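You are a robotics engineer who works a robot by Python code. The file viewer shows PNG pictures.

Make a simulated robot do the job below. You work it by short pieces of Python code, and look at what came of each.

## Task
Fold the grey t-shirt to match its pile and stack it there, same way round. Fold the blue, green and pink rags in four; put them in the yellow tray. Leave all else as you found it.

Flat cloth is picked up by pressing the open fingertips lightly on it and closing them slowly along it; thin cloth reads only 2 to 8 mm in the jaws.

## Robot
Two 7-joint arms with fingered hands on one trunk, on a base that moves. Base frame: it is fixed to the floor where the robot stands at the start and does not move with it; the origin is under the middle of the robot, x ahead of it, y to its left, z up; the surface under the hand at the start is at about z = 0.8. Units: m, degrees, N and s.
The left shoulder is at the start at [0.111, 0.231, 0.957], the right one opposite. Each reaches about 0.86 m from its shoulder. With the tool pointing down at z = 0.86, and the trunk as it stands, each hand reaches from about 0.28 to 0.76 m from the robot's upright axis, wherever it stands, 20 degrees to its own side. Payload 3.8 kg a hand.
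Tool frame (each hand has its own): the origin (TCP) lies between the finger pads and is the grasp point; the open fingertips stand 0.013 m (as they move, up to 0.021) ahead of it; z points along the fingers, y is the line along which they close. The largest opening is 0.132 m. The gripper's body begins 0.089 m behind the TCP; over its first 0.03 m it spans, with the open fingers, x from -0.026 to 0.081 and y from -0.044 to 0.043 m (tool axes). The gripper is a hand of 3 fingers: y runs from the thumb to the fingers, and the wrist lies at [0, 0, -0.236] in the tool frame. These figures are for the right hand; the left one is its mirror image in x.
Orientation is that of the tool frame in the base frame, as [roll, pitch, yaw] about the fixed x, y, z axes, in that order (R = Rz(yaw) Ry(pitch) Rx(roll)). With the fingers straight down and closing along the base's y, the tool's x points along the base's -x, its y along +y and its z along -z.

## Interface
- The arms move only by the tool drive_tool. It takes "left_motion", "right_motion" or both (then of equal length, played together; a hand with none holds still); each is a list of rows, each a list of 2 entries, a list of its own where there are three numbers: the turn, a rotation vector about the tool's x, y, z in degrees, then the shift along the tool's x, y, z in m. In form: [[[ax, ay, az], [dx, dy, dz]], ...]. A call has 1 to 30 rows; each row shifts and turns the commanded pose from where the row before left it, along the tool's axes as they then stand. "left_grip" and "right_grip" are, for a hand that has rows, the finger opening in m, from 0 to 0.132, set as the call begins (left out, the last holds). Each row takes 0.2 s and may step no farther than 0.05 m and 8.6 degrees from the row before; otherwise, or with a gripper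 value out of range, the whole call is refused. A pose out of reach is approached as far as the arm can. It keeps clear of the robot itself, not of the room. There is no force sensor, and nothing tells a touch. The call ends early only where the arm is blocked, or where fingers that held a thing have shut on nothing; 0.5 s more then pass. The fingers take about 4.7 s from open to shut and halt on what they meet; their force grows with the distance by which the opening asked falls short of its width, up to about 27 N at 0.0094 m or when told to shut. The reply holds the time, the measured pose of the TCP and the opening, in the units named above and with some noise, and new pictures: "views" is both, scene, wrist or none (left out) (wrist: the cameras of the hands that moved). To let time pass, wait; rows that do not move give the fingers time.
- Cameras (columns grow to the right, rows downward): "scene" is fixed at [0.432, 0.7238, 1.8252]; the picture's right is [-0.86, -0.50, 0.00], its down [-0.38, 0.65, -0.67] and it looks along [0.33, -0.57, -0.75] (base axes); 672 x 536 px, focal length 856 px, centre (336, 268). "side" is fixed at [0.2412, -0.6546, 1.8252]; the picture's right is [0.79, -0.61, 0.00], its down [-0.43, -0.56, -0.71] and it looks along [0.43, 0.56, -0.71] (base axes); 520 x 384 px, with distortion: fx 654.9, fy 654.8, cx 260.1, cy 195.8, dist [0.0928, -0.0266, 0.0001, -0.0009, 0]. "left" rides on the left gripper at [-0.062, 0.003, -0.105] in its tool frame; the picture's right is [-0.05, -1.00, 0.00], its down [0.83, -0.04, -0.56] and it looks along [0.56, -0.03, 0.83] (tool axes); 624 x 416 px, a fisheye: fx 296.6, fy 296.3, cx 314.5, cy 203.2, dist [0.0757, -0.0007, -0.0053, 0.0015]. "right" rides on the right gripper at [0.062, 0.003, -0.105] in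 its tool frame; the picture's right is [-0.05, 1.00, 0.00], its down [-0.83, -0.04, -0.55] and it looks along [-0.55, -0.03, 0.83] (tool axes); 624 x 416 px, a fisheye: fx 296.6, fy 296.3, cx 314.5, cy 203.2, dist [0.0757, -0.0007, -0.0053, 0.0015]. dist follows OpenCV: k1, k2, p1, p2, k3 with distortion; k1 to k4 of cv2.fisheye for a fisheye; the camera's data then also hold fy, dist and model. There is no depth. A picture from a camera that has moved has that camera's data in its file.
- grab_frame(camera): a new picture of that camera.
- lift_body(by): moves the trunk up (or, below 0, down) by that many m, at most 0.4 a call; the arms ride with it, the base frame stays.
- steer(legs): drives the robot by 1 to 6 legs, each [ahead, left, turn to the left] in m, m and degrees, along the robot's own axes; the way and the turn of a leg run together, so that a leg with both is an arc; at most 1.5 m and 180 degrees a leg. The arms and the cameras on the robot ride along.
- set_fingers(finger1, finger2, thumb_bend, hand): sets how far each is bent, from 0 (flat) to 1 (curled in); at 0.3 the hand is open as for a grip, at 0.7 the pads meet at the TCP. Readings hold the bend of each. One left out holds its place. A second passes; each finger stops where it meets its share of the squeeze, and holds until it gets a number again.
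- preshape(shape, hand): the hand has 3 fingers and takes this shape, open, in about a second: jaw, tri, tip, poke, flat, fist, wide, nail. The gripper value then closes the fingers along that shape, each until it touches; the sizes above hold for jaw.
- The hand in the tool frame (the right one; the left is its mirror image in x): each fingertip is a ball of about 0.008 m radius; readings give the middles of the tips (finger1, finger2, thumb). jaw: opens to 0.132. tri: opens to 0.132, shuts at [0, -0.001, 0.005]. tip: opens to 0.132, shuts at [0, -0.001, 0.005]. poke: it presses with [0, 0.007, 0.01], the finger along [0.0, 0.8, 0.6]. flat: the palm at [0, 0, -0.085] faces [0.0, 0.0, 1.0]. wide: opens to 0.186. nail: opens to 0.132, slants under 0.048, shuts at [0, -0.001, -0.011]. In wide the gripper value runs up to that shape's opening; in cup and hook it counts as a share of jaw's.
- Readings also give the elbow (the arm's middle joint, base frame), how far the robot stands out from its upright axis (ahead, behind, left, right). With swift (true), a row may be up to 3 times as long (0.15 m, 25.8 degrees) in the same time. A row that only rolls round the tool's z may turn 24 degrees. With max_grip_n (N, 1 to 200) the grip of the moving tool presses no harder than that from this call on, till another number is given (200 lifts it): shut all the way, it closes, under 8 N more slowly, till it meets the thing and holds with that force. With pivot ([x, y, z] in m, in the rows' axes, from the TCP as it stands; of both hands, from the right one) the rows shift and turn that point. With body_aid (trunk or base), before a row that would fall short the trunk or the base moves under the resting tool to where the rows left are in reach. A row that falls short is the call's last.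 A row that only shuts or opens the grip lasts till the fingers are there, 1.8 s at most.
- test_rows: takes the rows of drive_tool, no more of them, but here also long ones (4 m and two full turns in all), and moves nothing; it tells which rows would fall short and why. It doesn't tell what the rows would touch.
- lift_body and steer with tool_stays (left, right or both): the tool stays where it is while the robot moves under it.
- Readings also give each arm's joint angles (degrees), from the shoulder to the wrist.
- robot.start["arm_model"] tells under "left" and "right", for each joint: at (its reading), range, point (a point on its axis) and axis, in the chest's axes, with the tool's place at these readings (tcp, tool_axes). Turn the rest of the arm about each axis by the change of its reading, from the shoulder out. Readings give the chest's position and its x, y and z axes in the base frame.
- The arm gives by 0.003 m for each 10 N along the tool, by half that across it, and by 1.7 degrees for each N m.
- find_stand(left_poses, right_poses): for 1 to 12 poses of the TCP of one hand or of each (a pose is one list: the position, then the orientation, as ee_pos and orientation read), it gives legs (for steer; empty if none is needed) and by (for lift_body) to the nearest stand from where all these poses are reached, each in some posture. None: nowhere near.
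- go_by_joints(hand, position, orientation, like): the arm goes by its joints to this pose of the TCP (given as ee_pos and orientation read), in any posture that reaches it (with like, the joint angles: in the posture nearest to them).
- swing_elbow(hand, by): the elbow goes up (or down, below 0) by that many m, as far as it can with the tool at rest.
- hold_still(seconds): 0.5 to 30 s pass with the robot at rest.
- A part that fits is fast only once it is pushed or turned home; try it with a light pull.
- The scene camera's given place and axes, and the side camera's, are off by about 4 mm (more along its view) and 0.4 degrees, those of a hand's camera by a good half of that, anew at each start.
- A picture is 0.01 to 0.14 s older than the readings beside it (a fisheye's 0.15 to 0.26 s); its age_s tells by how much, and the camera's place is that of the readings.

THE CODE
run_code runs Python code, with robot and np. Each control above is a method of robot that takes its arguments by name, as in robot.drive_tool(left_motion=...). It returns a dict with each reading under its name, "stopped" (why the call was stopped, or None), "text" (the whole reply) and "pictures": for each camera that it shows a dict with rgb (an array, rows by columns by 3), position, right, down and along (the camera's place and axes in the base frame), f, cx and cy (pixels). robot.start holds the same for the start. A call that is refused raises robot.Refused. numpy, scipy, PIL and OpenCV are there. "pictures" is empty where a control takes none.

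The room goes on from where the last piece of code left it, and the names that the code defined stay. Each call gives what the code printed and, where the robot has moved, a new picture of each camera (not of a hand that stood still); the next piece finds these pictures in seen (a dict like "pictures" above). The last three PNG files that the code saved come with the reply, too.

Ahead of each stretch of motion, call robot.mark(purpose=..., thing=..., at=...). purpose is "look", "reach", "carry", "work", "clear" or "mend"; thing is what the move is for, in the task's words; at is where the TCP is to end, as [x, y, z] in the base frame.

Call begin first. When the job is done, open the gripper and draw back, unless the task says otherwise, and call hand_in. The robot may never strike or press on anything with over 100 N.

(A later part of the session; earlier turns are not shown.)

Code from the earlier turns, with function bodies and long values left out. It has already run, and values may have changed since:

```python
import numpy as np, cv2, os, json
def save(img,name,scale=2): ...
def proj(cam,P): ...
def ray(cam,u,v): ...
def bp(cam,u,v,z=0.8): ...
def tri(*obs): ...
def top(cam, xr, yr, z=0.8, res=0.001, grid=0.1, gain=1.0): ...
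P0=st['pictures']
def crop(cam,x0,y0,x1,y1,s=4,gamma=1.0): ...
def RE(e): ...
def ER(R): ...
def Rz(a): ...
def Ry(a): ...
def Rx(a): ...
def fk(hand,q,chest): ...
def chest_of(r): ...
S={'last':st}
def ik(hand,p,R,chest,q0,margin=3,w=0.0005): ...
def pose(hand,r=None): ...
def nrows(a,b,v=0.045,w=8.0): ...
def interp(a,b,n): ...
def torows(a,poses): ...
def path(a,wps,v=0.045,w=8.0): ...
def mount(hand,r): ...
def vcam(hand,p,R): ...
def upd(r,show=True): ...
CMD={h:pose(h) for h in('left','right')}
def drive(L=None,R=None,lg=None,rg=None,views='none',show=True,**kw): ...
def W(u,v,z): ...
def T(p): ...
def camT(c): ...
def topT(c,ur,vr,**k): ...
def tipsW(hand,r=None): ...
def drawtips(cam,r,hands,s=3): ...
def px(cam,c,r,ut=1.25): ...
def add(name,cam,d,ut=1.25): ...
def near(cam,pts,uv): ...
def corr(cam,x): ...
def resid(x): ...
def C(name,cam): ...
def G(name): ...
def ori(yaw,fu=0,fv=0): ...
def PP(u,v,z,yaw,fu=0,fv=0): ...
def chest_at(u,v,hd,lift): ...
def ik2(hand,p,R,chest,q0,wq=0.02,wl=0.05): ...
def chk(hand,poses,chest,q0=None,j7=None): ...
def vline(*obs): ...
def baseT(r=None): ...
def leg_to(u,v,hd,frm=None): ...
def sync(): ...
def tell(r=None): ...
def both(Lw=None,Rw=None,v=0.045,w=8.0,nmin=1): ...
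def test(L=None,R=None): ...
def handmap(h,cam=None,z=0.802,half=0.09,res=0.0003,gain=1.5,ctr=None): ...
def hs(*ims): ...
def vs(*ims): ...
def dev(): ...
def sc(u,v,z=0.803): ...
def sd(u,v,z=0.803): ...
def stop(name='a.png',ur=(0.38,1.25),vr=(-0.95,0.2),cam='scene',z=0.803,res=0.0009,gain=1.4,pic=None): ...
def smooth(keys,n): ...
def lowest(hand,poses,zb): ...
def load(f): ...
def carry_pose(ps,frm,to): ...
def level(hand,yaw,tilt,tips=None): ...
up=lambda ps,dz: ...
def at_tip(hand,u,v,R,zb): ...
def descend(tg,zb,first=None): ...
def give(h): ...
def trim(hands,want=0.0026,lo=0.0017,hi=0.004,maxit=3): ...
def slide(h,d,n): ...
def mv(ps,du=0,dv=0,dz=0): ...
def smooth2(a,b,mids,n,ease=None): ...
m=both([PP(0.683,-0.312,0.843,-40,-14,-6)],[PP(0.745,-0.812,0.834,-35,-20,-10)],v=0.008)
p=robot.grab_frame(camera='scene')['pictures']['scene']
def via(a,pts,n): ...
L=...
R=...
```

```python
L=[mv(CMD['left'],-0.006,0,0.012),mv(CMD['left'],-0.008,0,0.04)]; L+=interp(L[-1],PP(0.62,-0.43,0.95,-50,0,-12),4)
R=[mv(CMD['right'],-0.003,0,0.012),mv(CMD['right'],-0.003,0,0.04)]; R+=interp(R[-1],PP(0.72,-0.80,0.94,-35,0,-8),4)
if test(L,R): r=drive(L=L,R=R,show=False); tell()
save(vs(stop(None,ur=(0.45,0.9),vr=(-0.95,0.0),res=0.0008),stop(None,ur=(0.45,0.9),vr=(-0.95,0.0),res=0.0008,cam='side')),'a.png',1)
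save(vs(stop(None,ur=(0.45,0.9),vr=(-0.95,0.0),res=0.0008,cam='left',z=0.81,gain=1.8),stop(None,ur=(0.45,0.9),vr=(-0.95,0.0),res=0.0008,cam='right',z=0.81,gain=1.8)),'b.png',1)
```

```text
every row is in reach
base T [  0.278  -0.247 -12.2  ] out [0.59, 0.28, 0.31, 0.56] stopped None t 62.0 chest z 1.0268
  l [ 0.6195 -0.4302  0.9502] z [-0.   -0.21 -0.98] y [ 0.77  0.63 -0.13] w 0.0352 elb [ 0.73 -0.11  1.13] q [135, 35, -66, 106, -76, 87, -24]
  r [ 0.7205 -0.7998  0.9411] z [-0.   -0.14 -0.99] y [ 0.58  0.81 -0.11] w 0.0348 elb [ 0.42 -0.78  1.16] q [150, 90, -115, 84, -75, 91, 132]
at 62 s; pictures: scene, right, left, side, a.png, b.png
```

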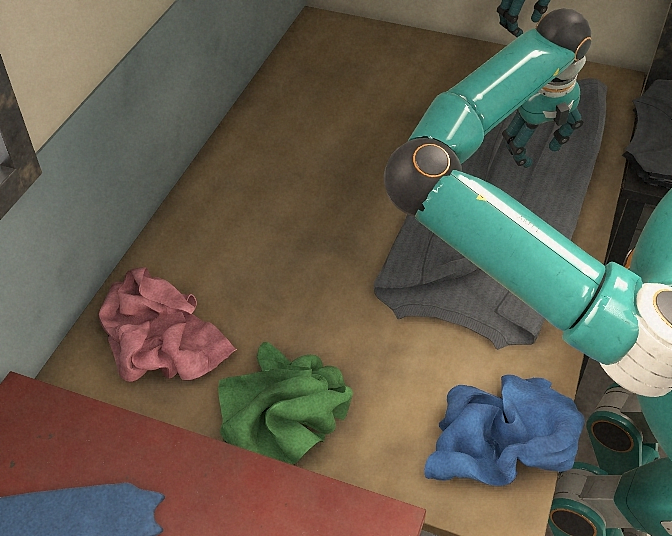

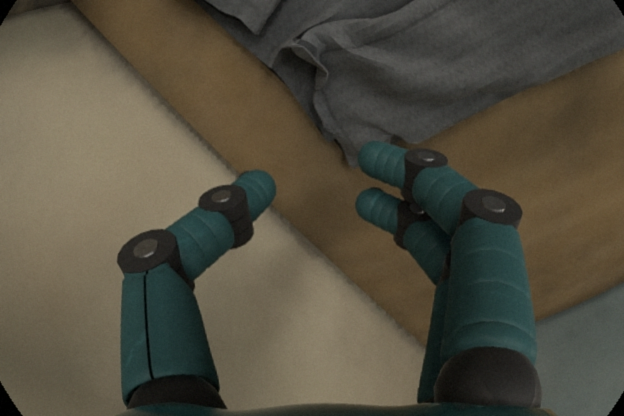

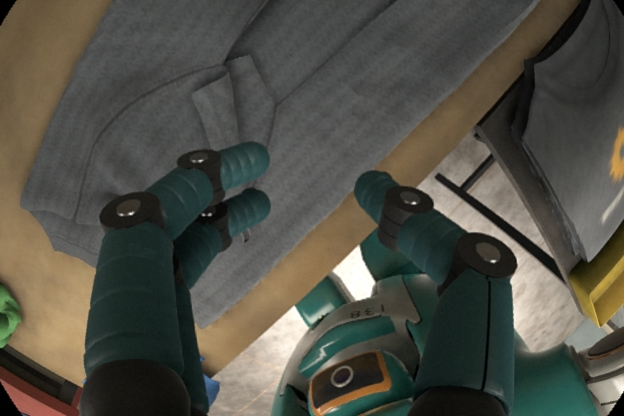

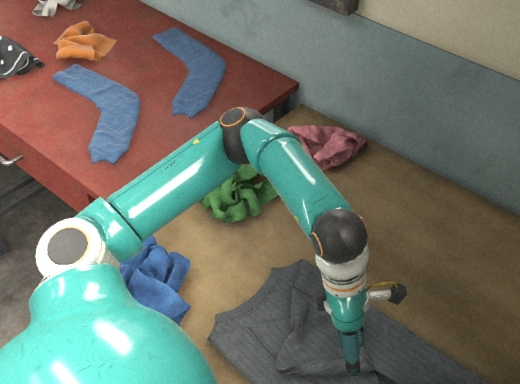

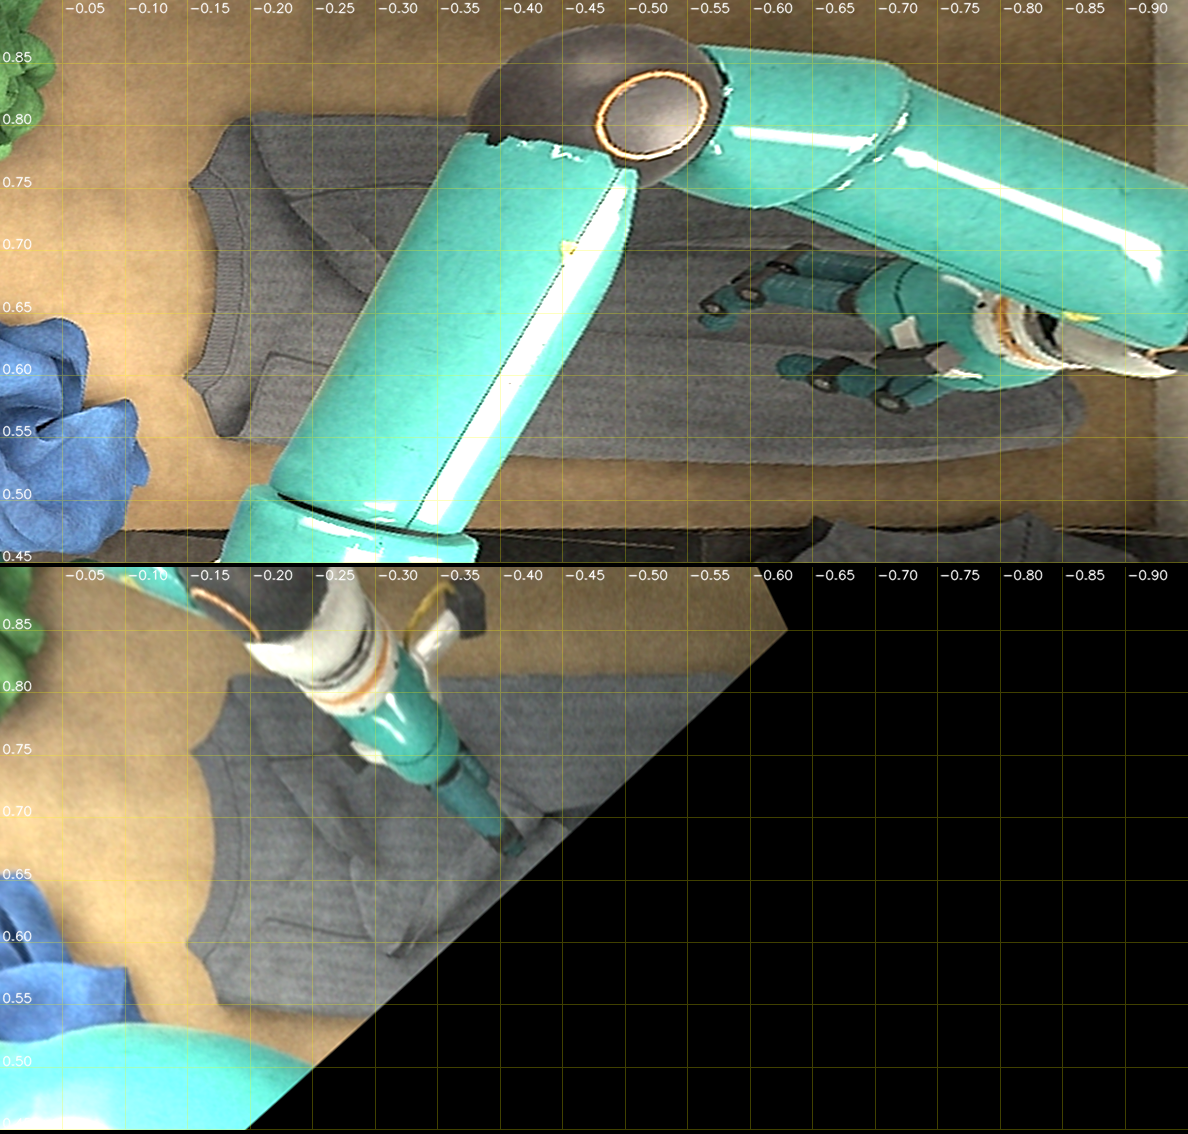

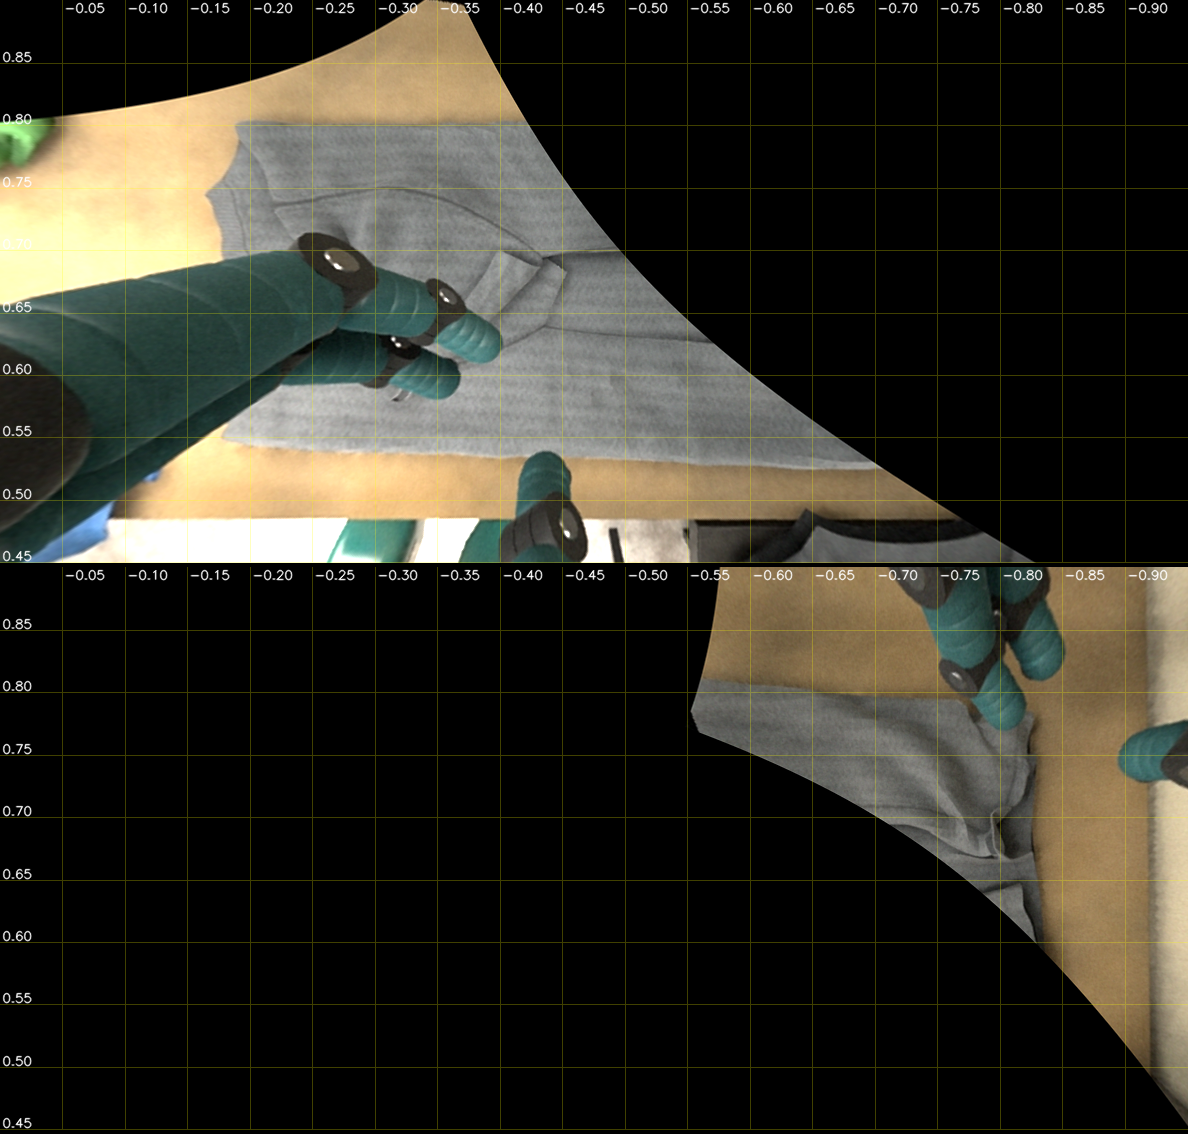

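```python
SA=(0.225,-0.335,-62); SB=(0.21,-0.26,-20)
q=S['last']
for f in(0,0.5,1):
    b=np.array(baseT())*(1-f)+np.array(SA)*f; ch=chest_at(*b,0.085); print(b.round(2))
    chk('left',[PP(0.79,-0.53,0.93,-10,0,-5)],ch,q['left_joint angles']); chk('right',[PP(0.63,-0.71,0.93,-10,0,0)],ch,q['right_joint angles'])
ch=chest_at(*SA,0.085); print('SA')
chk('left',[PP(0.755,-0.805,0.815,0,0,8),PP(0.76,-0.70,0.95,0,0,8),PP(0.765,-0.55,0.98,0,0,0)],ch,j7=30)
chk('right',[PP(0.57,-0.812,0.815,0,0,8),PP(0.57,-0.70,0.95,0,0,8),PP(0.57,-0.55,0.98,0,0,0)],ch,j7=80)
ch=chest_at(*SB,0.085); print('SB')
chk('left',[PP(0.765,-0.55,0.98,0,0,0),PP(0.77,-0.35,0.95,0,0,-10),PP(0.77,-0.22,0.84,0,0,-15),PP(0.77,-0.14,0.84,0,0,0),PP(0.775,-0.49,0.815,0,0,10)],ch,j7=0)
chk('right',[PP(0.57,-0.55,0.98,0,0,0),PP(0.575,-0.35,0.95,0,0,-10),PP(0.58,-0.22,0.84,0,0,-15),PP(0.58,-0.14,0.84,0,0,0),PP(0.57,-0.49,0.815,0,0,10)],ch,j7=130)
```

```text
[  0.28  -0.25 -12.2 ]
  l [ 0.79 -0.53  0.93] [138.   6. -82.  31. -71.  93. -33.] err 0.000 0.0 elbow [ 0.65 -0.25  1.12] wrist [ 0.79 -0.51  1.17] 
  r [ 0.63 -0.71  0.93] [133. 103. -91. 111. -71.  94. 123.] err 0.000 0.0 elbow [ 0.35 -0.8   1.13] wrist [ 0.63 -0.71  1.17] 
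[  0.25  -0.29 -37.1 ]
  l [ 0.79 -0.53  0.93] [131.  61. -85.  86. -72.  88.  -9.] err 0.000 0.0 elbow [ 0.77 -0.21  1.14] wrist [ 0.79 -0.51  1.17] 
  r [ 0.63 -0.71  0.93] [139.  55. -95.  85. -65.  87. 119.] err 0.000 0.0 elbow [ 0.34 -0.78  1.17] wrist [ 0.63 -0.71  1.17] 
[  0.22  -0.34 -62.  ]
  l [ 0.79 -0.53  0.93] [115. 110. -73. 112. -71.  91.  -8.] err 0.000 0.0 elbow [ 0.77 -0.21  1.12] wrist [ 0.79 -0.51  1.17] 
  r [ 0.63 -0.71  0.93] [143.   4. -92.  34. -61.  93.  98.] err 0.000 0.0 elbow [ 0.33 -0.67  1.14] wrist [ 0.63 -0.71  1.17] 
SA
  l [ 0.755 -0.805  0.815] [120.  45. -95.  42. -72.  92.  -7.] err 0.000 0.0 elbow [ 0.69 -0.55  1.07] wrist [ 0.75 -0.84  1.05] 
  l [ 0.76 -0.7   0.95] [ 138.   69. -101.   73.  -66.   99.    2.] err 0.000 0.0 elbow [ 0.74 -0.43  1.17] wrist [ 0.76 -0.73  1.18] 
  l [ 0.765 -0.55   0.98 ] [135. 101. -85. 107. -68. 102.   8.] err 0.000 0.0 elbow [ 0.78 -0.26  1.14] wrist [ 0.77 -0.55  1.22] 
  r [ 0.57  -0.812  0.815] [126.  17. -89.  42. -67.  87.  79.] err 0.000 0.0 elbow [ 0.28 -0.76  1.07] wrist [ 0.57 -0.84  1.05] 
  r [ 0.57 -0.7   0.95] [142.  21. -86.  60. -57.  91.  97.] err 0.000 0.0 elbow [ 0.27 -0.74  1.16] wrist [ 0.57 -0.73  1.18] 
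  r [ 0.57 -0.55  0.98] [150.  12. -78.  72. -61.  92. 121.] err 0.000 0.0 elbow [ 0.3  -0.68  1.19] wrist [ 0.57 -0.55  1.22] 
SB
  l [ 0.765 -0.55   0.98 ] [141.   6. -87.  11. -70. 102. -34.] err 0.008 2.5 elbow [ 0.57 -0.31  1.13] wrist [ 0.75 -0.54  1.21] <<<
  l [ 0.77 -0.35  0.95] [133.  62. -84.  90. -68.  84. -13.] err 0.000 0.0 elbow [ 0.68 -0.03  1.15] wrist [ 0.77 -0.31  1.18] 
  l [ 0.77 -0.22  0.84] [114.  86. -83. 110. -74.  69. -22.] err 0.000 0.0 elbow [0.64 0.11 1.1 ] wrist [ 0.77 -0.16  1.07] 
  l [ 0.77 -0.14  0.84] [117.  89. -86. 111. -78.  83. -23.] err 0.000 0.0 elbow [0.63 0.12 1.11] wrist [ 0.77 -0.14  1.08] 
  l [ 0.775 -0.49   0.815] [128.  15. -96.  36. -72.  93. -23.] err 0.000 0.0 elbow [ 0.63 -0.27  1.07] wrist [ 0.77 -0.53  1.05] 
  r [ 0.57 -0.55  0.98] [141.  72. -84. 112. -62.  94. 140.] err 0.000 0.0 elbow [ 0.36 -0.76  1.18] wrist [ 0.57 -0.55  1.22] 
  r [ 0.575 -0.35   0.95 ] [153.  35. -91. 103. -58.  86. 164.] err 0.000 0.0 elbow [ 0.47 -0.58  1.23] wrist [ 0.57 -0.31  1.18] 
  r [ 0.58 -0.22  0.84] [153.   4. -99.  82. -58.  79. 168.] err 0.000 0.0 elbow [ 0.5  -0.42  1.18] wrist [ 0.58 -0.16  1.07] 
  r [ 0.58 -0.14  0.84] [153.   2. -97.  78. -55.  67. 167.] err 0.000 0.0 elbow [ 0.49 -0.41  1.17] wrist [ 0.58 -0.14  1.08] 
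  r [ 0.57  -0.49   0.815] [130.  67. -98. 122. -74.  64. 147.] err 0.000 0.0 elbow [ 0.4  -0.76  1.13] wrist [ 0.57 -0.53  1.05]
at 62 s; pictures: none, as the robot has not moved
```

```python
SA=(0.243,-0.33,-62)
robot.mark(purpose='reach',thing='grey t-shirt (both hem corners)',at=W(0.755,-0.805,0.815).round(3).tolist())
m=both([PP(0.785,-0.525,0.93,-10,0,-5)],[PP(0.63,-0.72,0.93,-10,0,0)])
if test(**m):
    r=drive(**m,lg=0.042,rg=0.042,show=False); tell()
    r=upd(robot.steer(legs=[leg_to(*SA)],tool_stays='both'),False); tell(); sync(); print(r['stopped'])
```

```text
every row is in reach
base T [  0.278  -0.247 -12.2  ] out [0.64, 0.28, 0.31, 0.6] stopped None t 63.7 chest z 1.0274
  l [ 0.7838 -0.5253  0.9299] z [-0.   -0.09 -1.  ] y [ 0.17  0.98 -0.09] w 0.0415 elb [ 0.67 -0.23  1.11] q [138, 11, -76, 41, -77, 94, -26]
  r [ 0.63   -0.7206  0.9309] z [ 0. -0. -1.] y [ 0.17  0.98 -0.  ] w 0.0423 elb [ 0.34 -0.8   1.14] q [153, 105, -110, 111, -72, 94, 122]
base T [  0.246  -0.327 -60.1  ] out [0.59, 0.28, 0.62, 0.31] stopped None t 71.1 chest z 1.027
  l [ 0.7943 -0.5035  0.9299] z [ 0.   -0.09 -1.  ] y [ 0.14  0.99 -0.09] w 0.0415 elb [ 0.79 -0.19  1.12] q [120, 112, -74, 117, -70, 91, -4]
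  r [ 0.6473 -0.7034  0.9305] z [ 0. -0. -1.] y [ 0.14  0.99 -0.  ] w 0.0423 elb [ 0.35 -0.7   1.15] q [146, 12, -93, 46, -60, 90, 102]
None
at 71 s; pictures: scene, right, left, side
```

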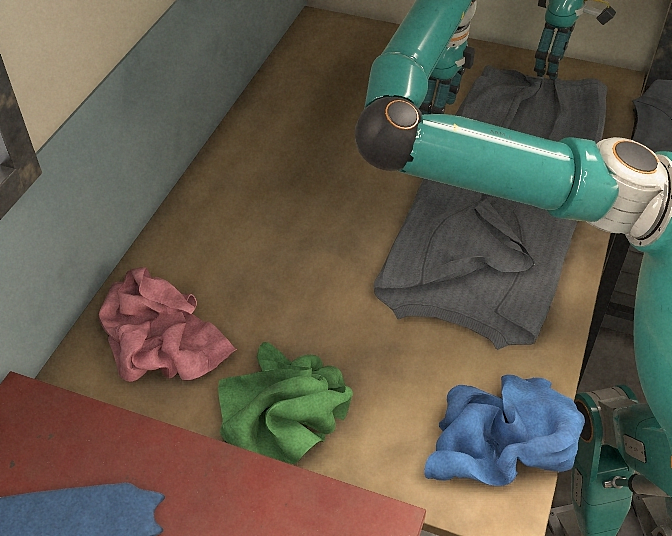

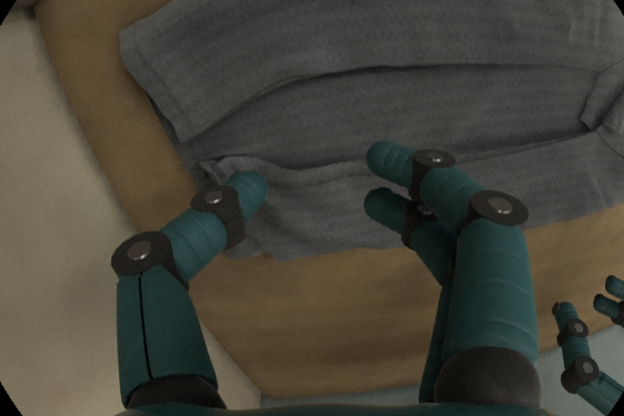

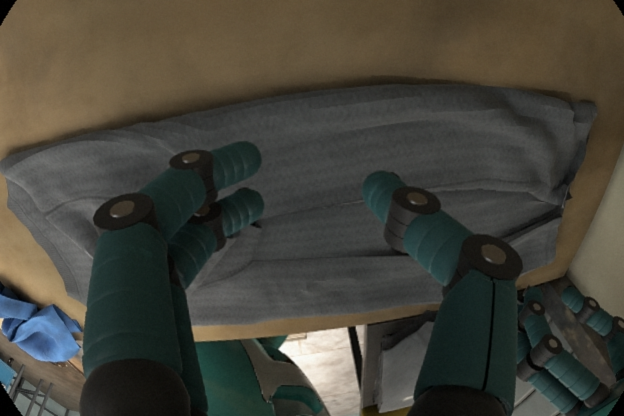

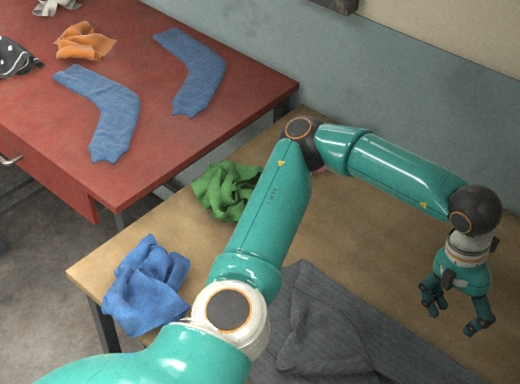

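```python
k=dict(ur=(0.48,0.86),vr=(-0.92,-0.62),res=0.0007,z=0.808,gain=2.0)
save(hs(stop(None,cam='right',**k),stop(None,cam='left',**k),stop(None,cam='scene',**k)),'a.png',1)
save(stop(None,ur=(0.45,0.9),vr=(-0.6,-0.05),res=0.0006,z=0.808),'b.png',1)
```

```text
at 71 s; pictures: a.png, b.png
```

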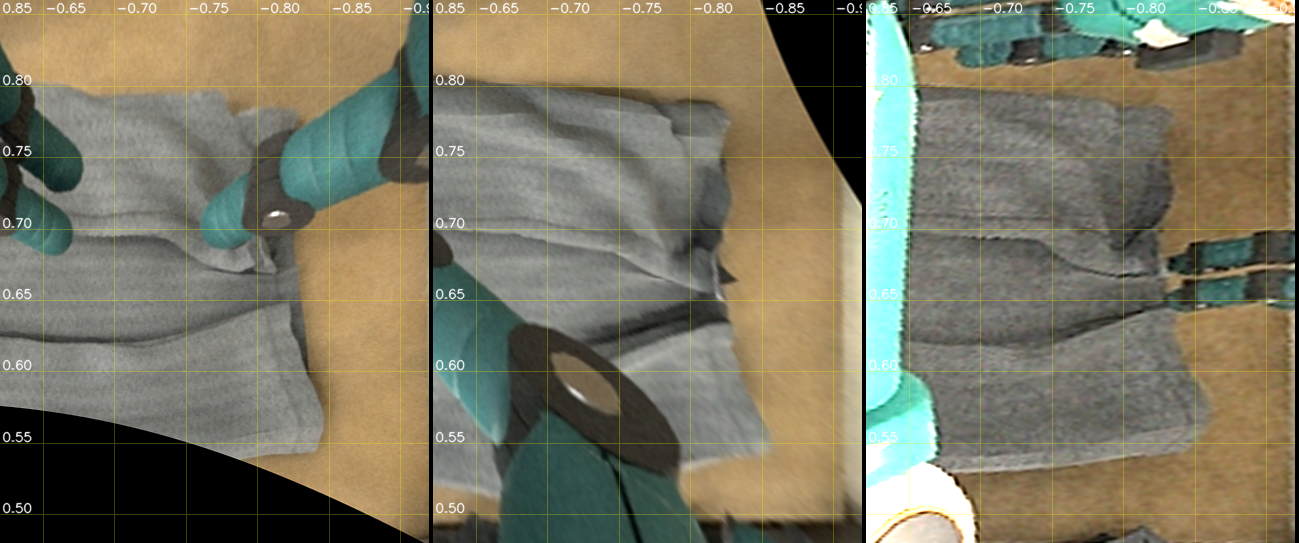

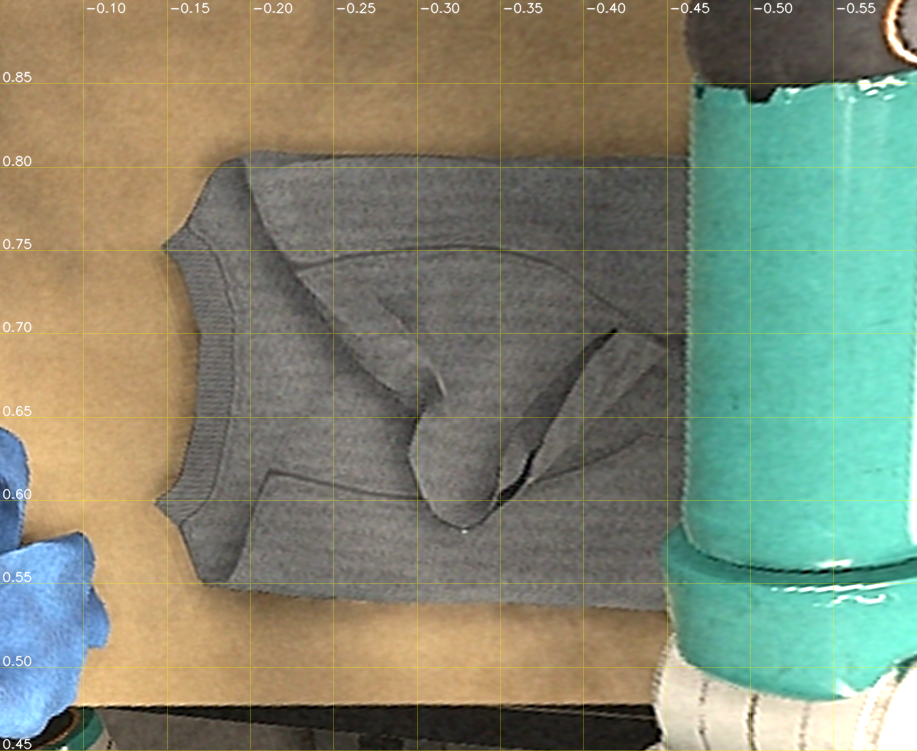

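```python
HL=ori(0,0,8); HR=ori(3,0,8)
m=both([(W(0.75,-0.804,0.86),HL)],[(W(0.58,-0.817,0.86),HR)])
e=[at_tip('left',0.75,-0.804,HL,0.794),at_tip('right',0.58,-0.817,HR,0.799)]
if test(m['L']+interp(m['L'][-1],e[0],2),m['R']+interp(m['R'][-1],e[1],2)):
    r=drive(**m,show=False); tell()
    pl=robot.grab_frame(camera='left')['pictures']['left']; pr=robot.grab_frame(camera='right')['pictures']['right']
    save(hs(handmap('left',pl,z=0.806,gain=2),handmap('right',pr,z=0.81,gain=2)),'b.png',1)
```

```text
every row is in reach
base T [  0.246  -0.327 -60.1  ] out [0.75, 0.28, 0.36, 0.3] stopped None t 73.1 chest z 1.0262
  l [ 0.7503 -0.8038  0.8605] z [-0.    0.14 -0.99] y [-0.    0.99  0.14] w 0.0415 elb [ 0.7  -0.54  1.08] q [124, 42, -82, 42, -82, 101, -3]
  r [ 0.5808 -0.8167  0.8601] z [-0.    0.14 -0.99] y [-0.05  0.99  0.14] w 0.0423 elb [ 0.29 -0.78  1.1 ] q [133, 26, -93, 51, -62, 88, 78]
at 73 s; pictures: scene, right, left, side, b.png
```

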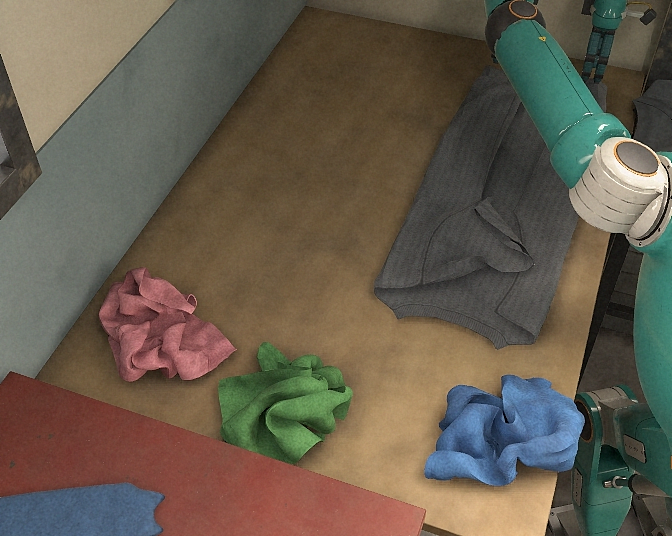

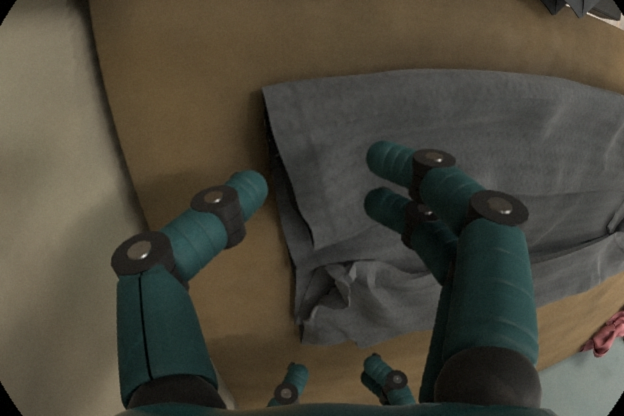

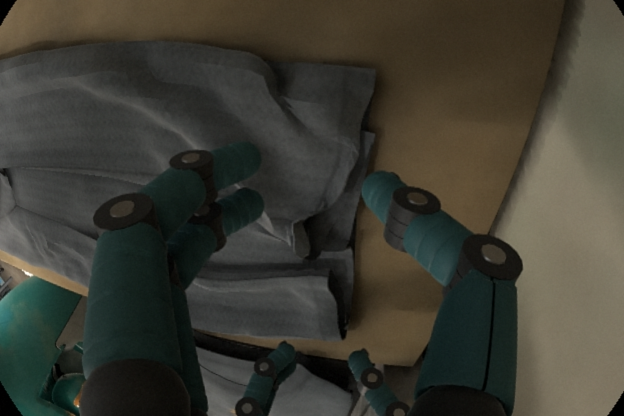

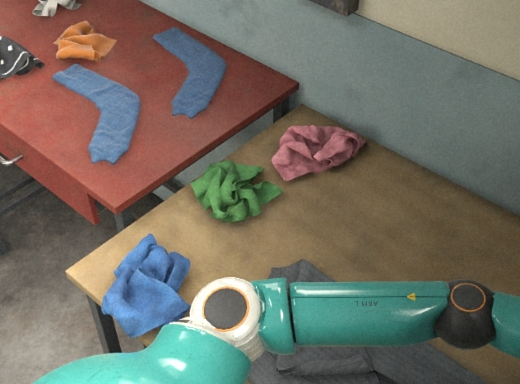

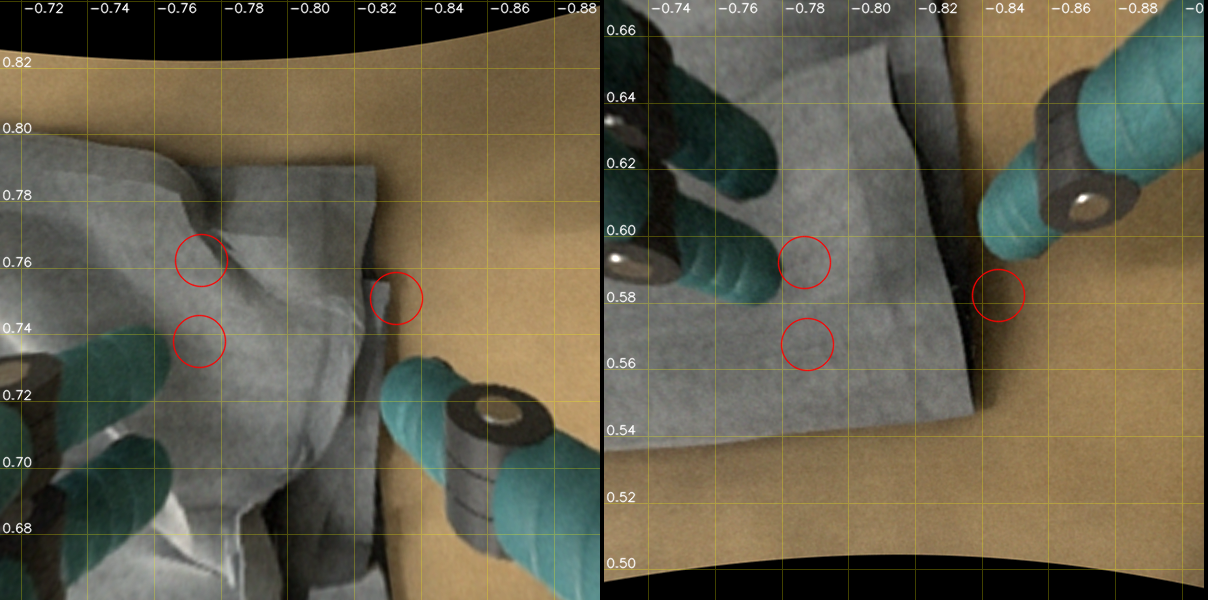

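```python
descend({'left':(0.75,-0.805,HL),'right':(0.58,-0.815,HR)},{'left':0.7935,'right':0.799}); dev()
ok=trim(['left','right'],want=0.002,lo=0.0012,hi=0.0035); dev()
if ok:
    r=drive(L=slide('left',0.012,8)+[slide('left',0.012,1)[0]]*2,R=slide('right',0.012,8)+[slide('right',0.012,1)[0]]*2,lg=0.0,rg=0.0,show=False); dev(); print(r['stopped'])
```

```text
left dev mm [-0.4 -0.2  2.9] rot [ 0.4 -0.1 -0.1] w 0.0418 tips [[-11.8, 29.2, 5.2], [12.3, 29.8, 5.1], [-0.4, -29.8, 4.1]] tipz [0.8033 0.8035 0.7966] [0.57, 0.57, 0.57]
right dev mm [ 0.2 -0.6  5. ] rot [0.4 0.  0.1] w 0.0425 tips [[11.8, 29.1, 5.6], [-12.7, 28.7, 4.8], [-0.8, -29.7, 3.0]] tipz [0.8101 0.811  0.805 ] [0.57, 0.57, 0.57]
give {'left': np.float64(2.9), 'right': np.float64(5.0)}
give {'left': np.float64(3.0), 'right': np.float64(2.8)}
left dev mm [-0.4 -0.2  3. ] rot [ 0.4 -0.1 -0.1] w 0.0413 tips [[-11.8, 29.2, 5.2], [12.3, 29.8, 5.1], [-0.4, -29.8, 4.1]] tipz [0.8034 0.8036 0.7967] [0.57, 0.57, 0.57]
right dev mm [0.2 0.8 2.8] rot [0.3 0.  0.1] w 0.0418 tips [[11.8, 29.1, 5.6], [-12.7, 28.7, 4.8], [-0.8, -29.6, 4.6]] tipz [0.811  0.8119 0.8042] [0.57, 0.57, 0.57]
left dev mm [-0.1  0.2  2.4] rot [ 0.1  0.  -0.1] w 0.0 tips [[-11.9, 5.5, 6.1], [12.3, 6.3, 6.2], [-0.1, -11.3, 4.5]] tipz [0.7988 0.7988 0.7981] [0.7, 0.71, 0.69]
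right dev mm [-0.2  0.6  2.3] rot [-0.2 -0.   0.2] w 0.0 tips [[11.7, 7.7, 6.3], [-12.0, 5.9, 6.1], [0.2, -10.5, 5.2]] tipz [0.807  0.8071 0.8056] [0.7, 0.7, 0.7]
None
at 78 s; pictures: scene, right, left, side
```

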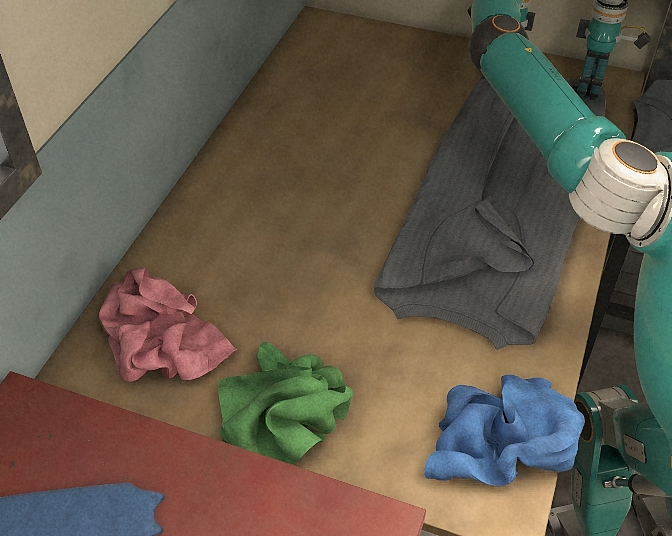

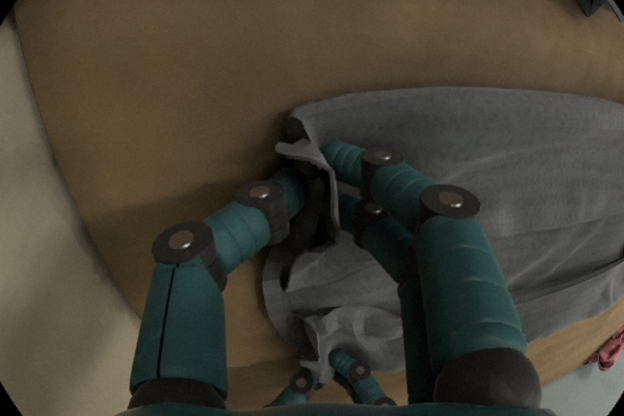

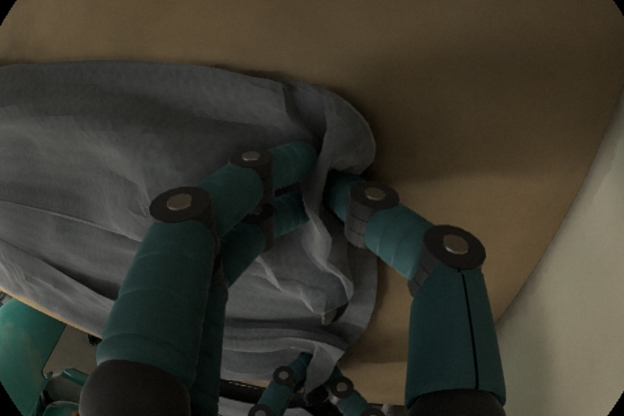

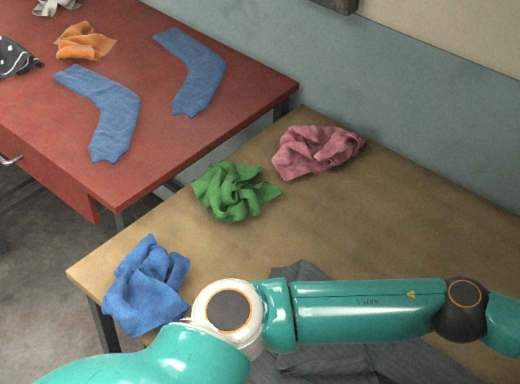

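```python
robot.mark(purpose='work',thing='grey t-shirt (fold the hem up to the collar)',at=W(0.765,-0.22,0.845).round(3).tolist())
L=smooth2(CMD['left'],PP(0.76,-0.50,0.985,0,0,0),[(0.751,-0.778,0.855),(0.753,-0.73,0.915),(0.756,-0.63,0.97)],14)
R=smooth2(CMD['right'],PP(0.583,-0.507,0.985,6,0,0),[(0.58,-0.788,0.86),(0.58,-0.74,0.92),(0.581,-0.638,0.972)],14)
if test(L,R): r=drive(L=L,R=R,show=False); dev(); tell()
```

```text
every row is in reach
left dev mm [-0.3  0.3 -0.2] rot [ 0.1  0.1 -0. ] w 0.0 tips [[-12.4, 4.5, 5.7], [12.1, 5.1, 5.9], [0.2, -7.7, 3.7]] tipz [0.9711 0.9709 0.9731] [0.72, 0.71, 0.69]
right dev mm [-0.7  0.5  0.5] rot [ 0.   0.1 -0.1] w 0.0 tips [[11.7, 7.7, 6.3], [-12.0, 5.9, 6.1], [0.2, -10.5, 5.2]] tipz [0.9712 0.9714 0.9723] [0.7, 0.71, 0.7]
base T [  0.246  -0.327 -60.1  ] out [0.46, 0.28, 0.6, 0.31] stopped None t 80.9 chest z 1.0271
  l [ 0.7597 -0.4997  0.9848] z [-0. -0. -1.] y [-0.  1. -0.] w 0.0 elb [ 0.8  -0.22  1.13] q [127, 106, -69, 116, -65, 105, 13]
  r [ 0.5823 -0.5065  0.9855] z [-0. -0. -1.] y [-0.11  0.99  0.  ] w 0.0 elb [ 0.33 -0.67  1.21] q [156, 14, -79, 78, -57, 89, 122]
at 81 s; pictures: scene, right, left, side
```

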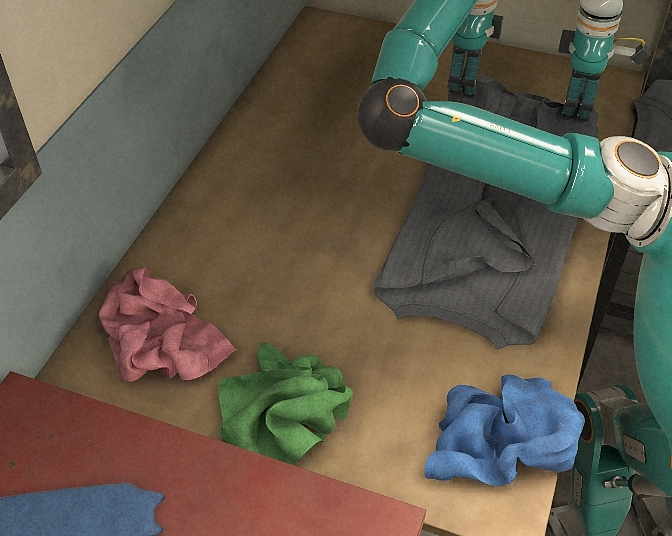

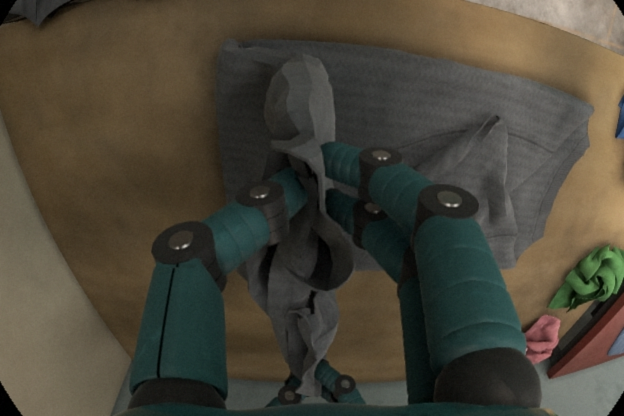

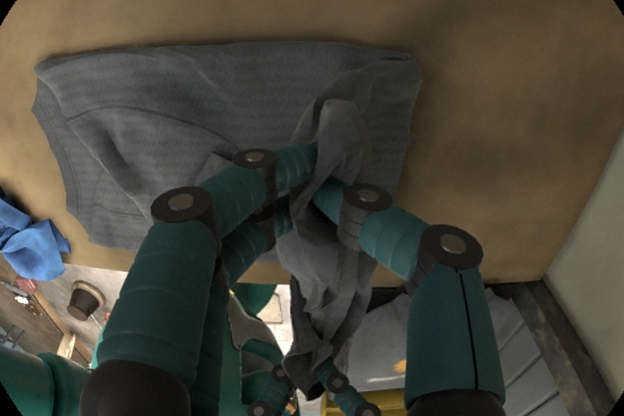

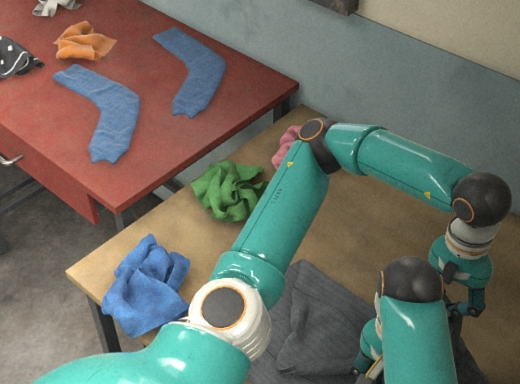

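```python
SB=(0.225,-0.28,-21)
r=upd(robot.steer(legs=[leg_to(*SB)],tool_stays='both'),False); tell(); sync()
```

```text
base T [  0.223  -0.287 -21.9  ] out [0.66, 0.28, 0.3, 0.44] stopped None t 87.6 chest z 1.0264
  l [ 0.7567 -0.5071  0.9852] z [-0.   -0.01 -1.  ] y [ 0.02  1.   -0.01] w 0.0 elb [ 0.68 -0.23  1.14] q [137, 32, -73, 59, -77, 104, -10]
  r [ 0.5792 -0.5117  0.9853] z [ 0.  0. -1.] y [-0.09  1.    0.  ] w 0.0 elb [ 0.4  -0.75  1.21] q [150, 64, -87, 113, -58, 90, 143]
at 88 s; pictures: scene, right, left, side
```

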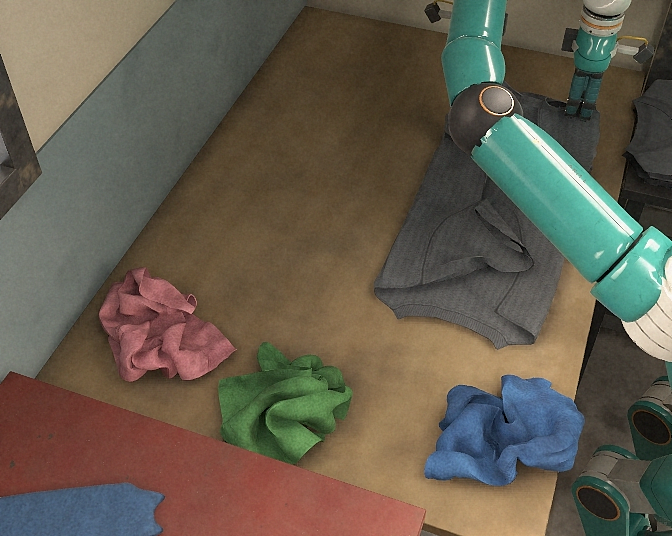

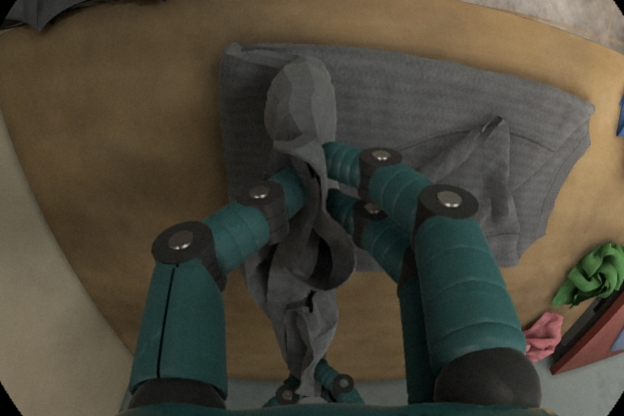

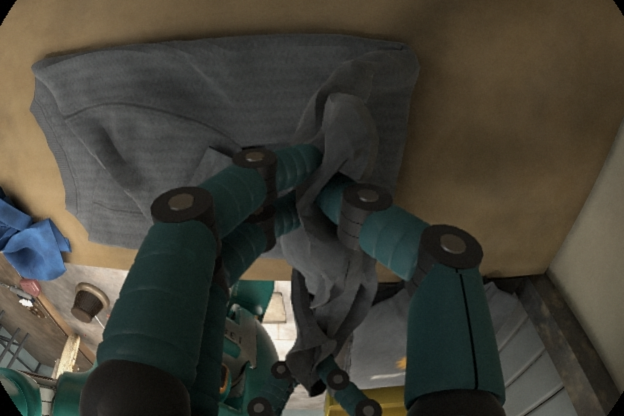

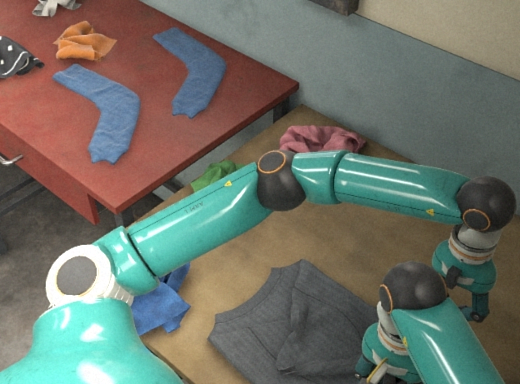

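```python
L=smooth2(CMD['left'],PP(0.765,-0.243,0.858,0,0,-10),[(0.76,-0.41,0.968),(0.763,-0.31,0.918)],12)
R=smooth2(CMD['right'],PP(0.585,-0.25,0.863,12,0,-10),[(0.581,-0.416,0.97),(0.583,-0.317,0.921)],12)
if test(L,R): r=drive(L=L,R=R,show=False); dev(); tell()
k=dict(ur=(0.48,0.86),vr=(-0.62,-0.08),res=0.0008,z=0.812,gain=1.7)
save(vs(hs(stop(None,cam='right',**k),stop(None,cam='left',**k)),hs(stop(None,cam='scene',**k),stop(None,cam='side',**k))),'a.png',1)
```

```text
every row is in reach
left dev mm [-0.3  0.6  0.5] rot [ 0.1 -0.1  0.1] w 0.0 tips [[-12.4, 4.5, 5.7], [11.4, 4.9, 5.1], [0.2, -7.7, 3.7]] tipz [0.8441 0.8446 0.8482] [0.72, 0.71, 0.69]
right dev mm [-0.   0.1 -0.1] rot [-0.1 -0.   0.1] w 0.0 tips [[11.7, 7.7, 6.3], [-11.6, 4.3, 6.6], [0.0, -11.4, 5.0]] tipz [0.8478 0.8473 0.8519] [0.7, 0.71, 0.7]
base T [  0.223  -0.287 -21.9  ] out [0.56, 0.28, 0.57, 0.31] stopped None t 90.7 chest z 1.0259
  l [ 0.7647 -0.2424  0.8585] z [ 0.   -0.18 -0.98] y [ 0.    0.98 -0.18] w 0.0 elb [0.67 0.08 1.08] q [109, 87, -68, 116, -77, 81, -14]
  r [ 0.585  -0.2499  0.8629] z [ 0.   -0.17 -0.99] y [-0.21  0.96 -0.17] w 0.0 elb [ 0.52 -0.49  1.18] q [152, 11, -91, 89, -63, 81, 160]
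at 91 s; pictures: scene, right, left, side, a.png
```

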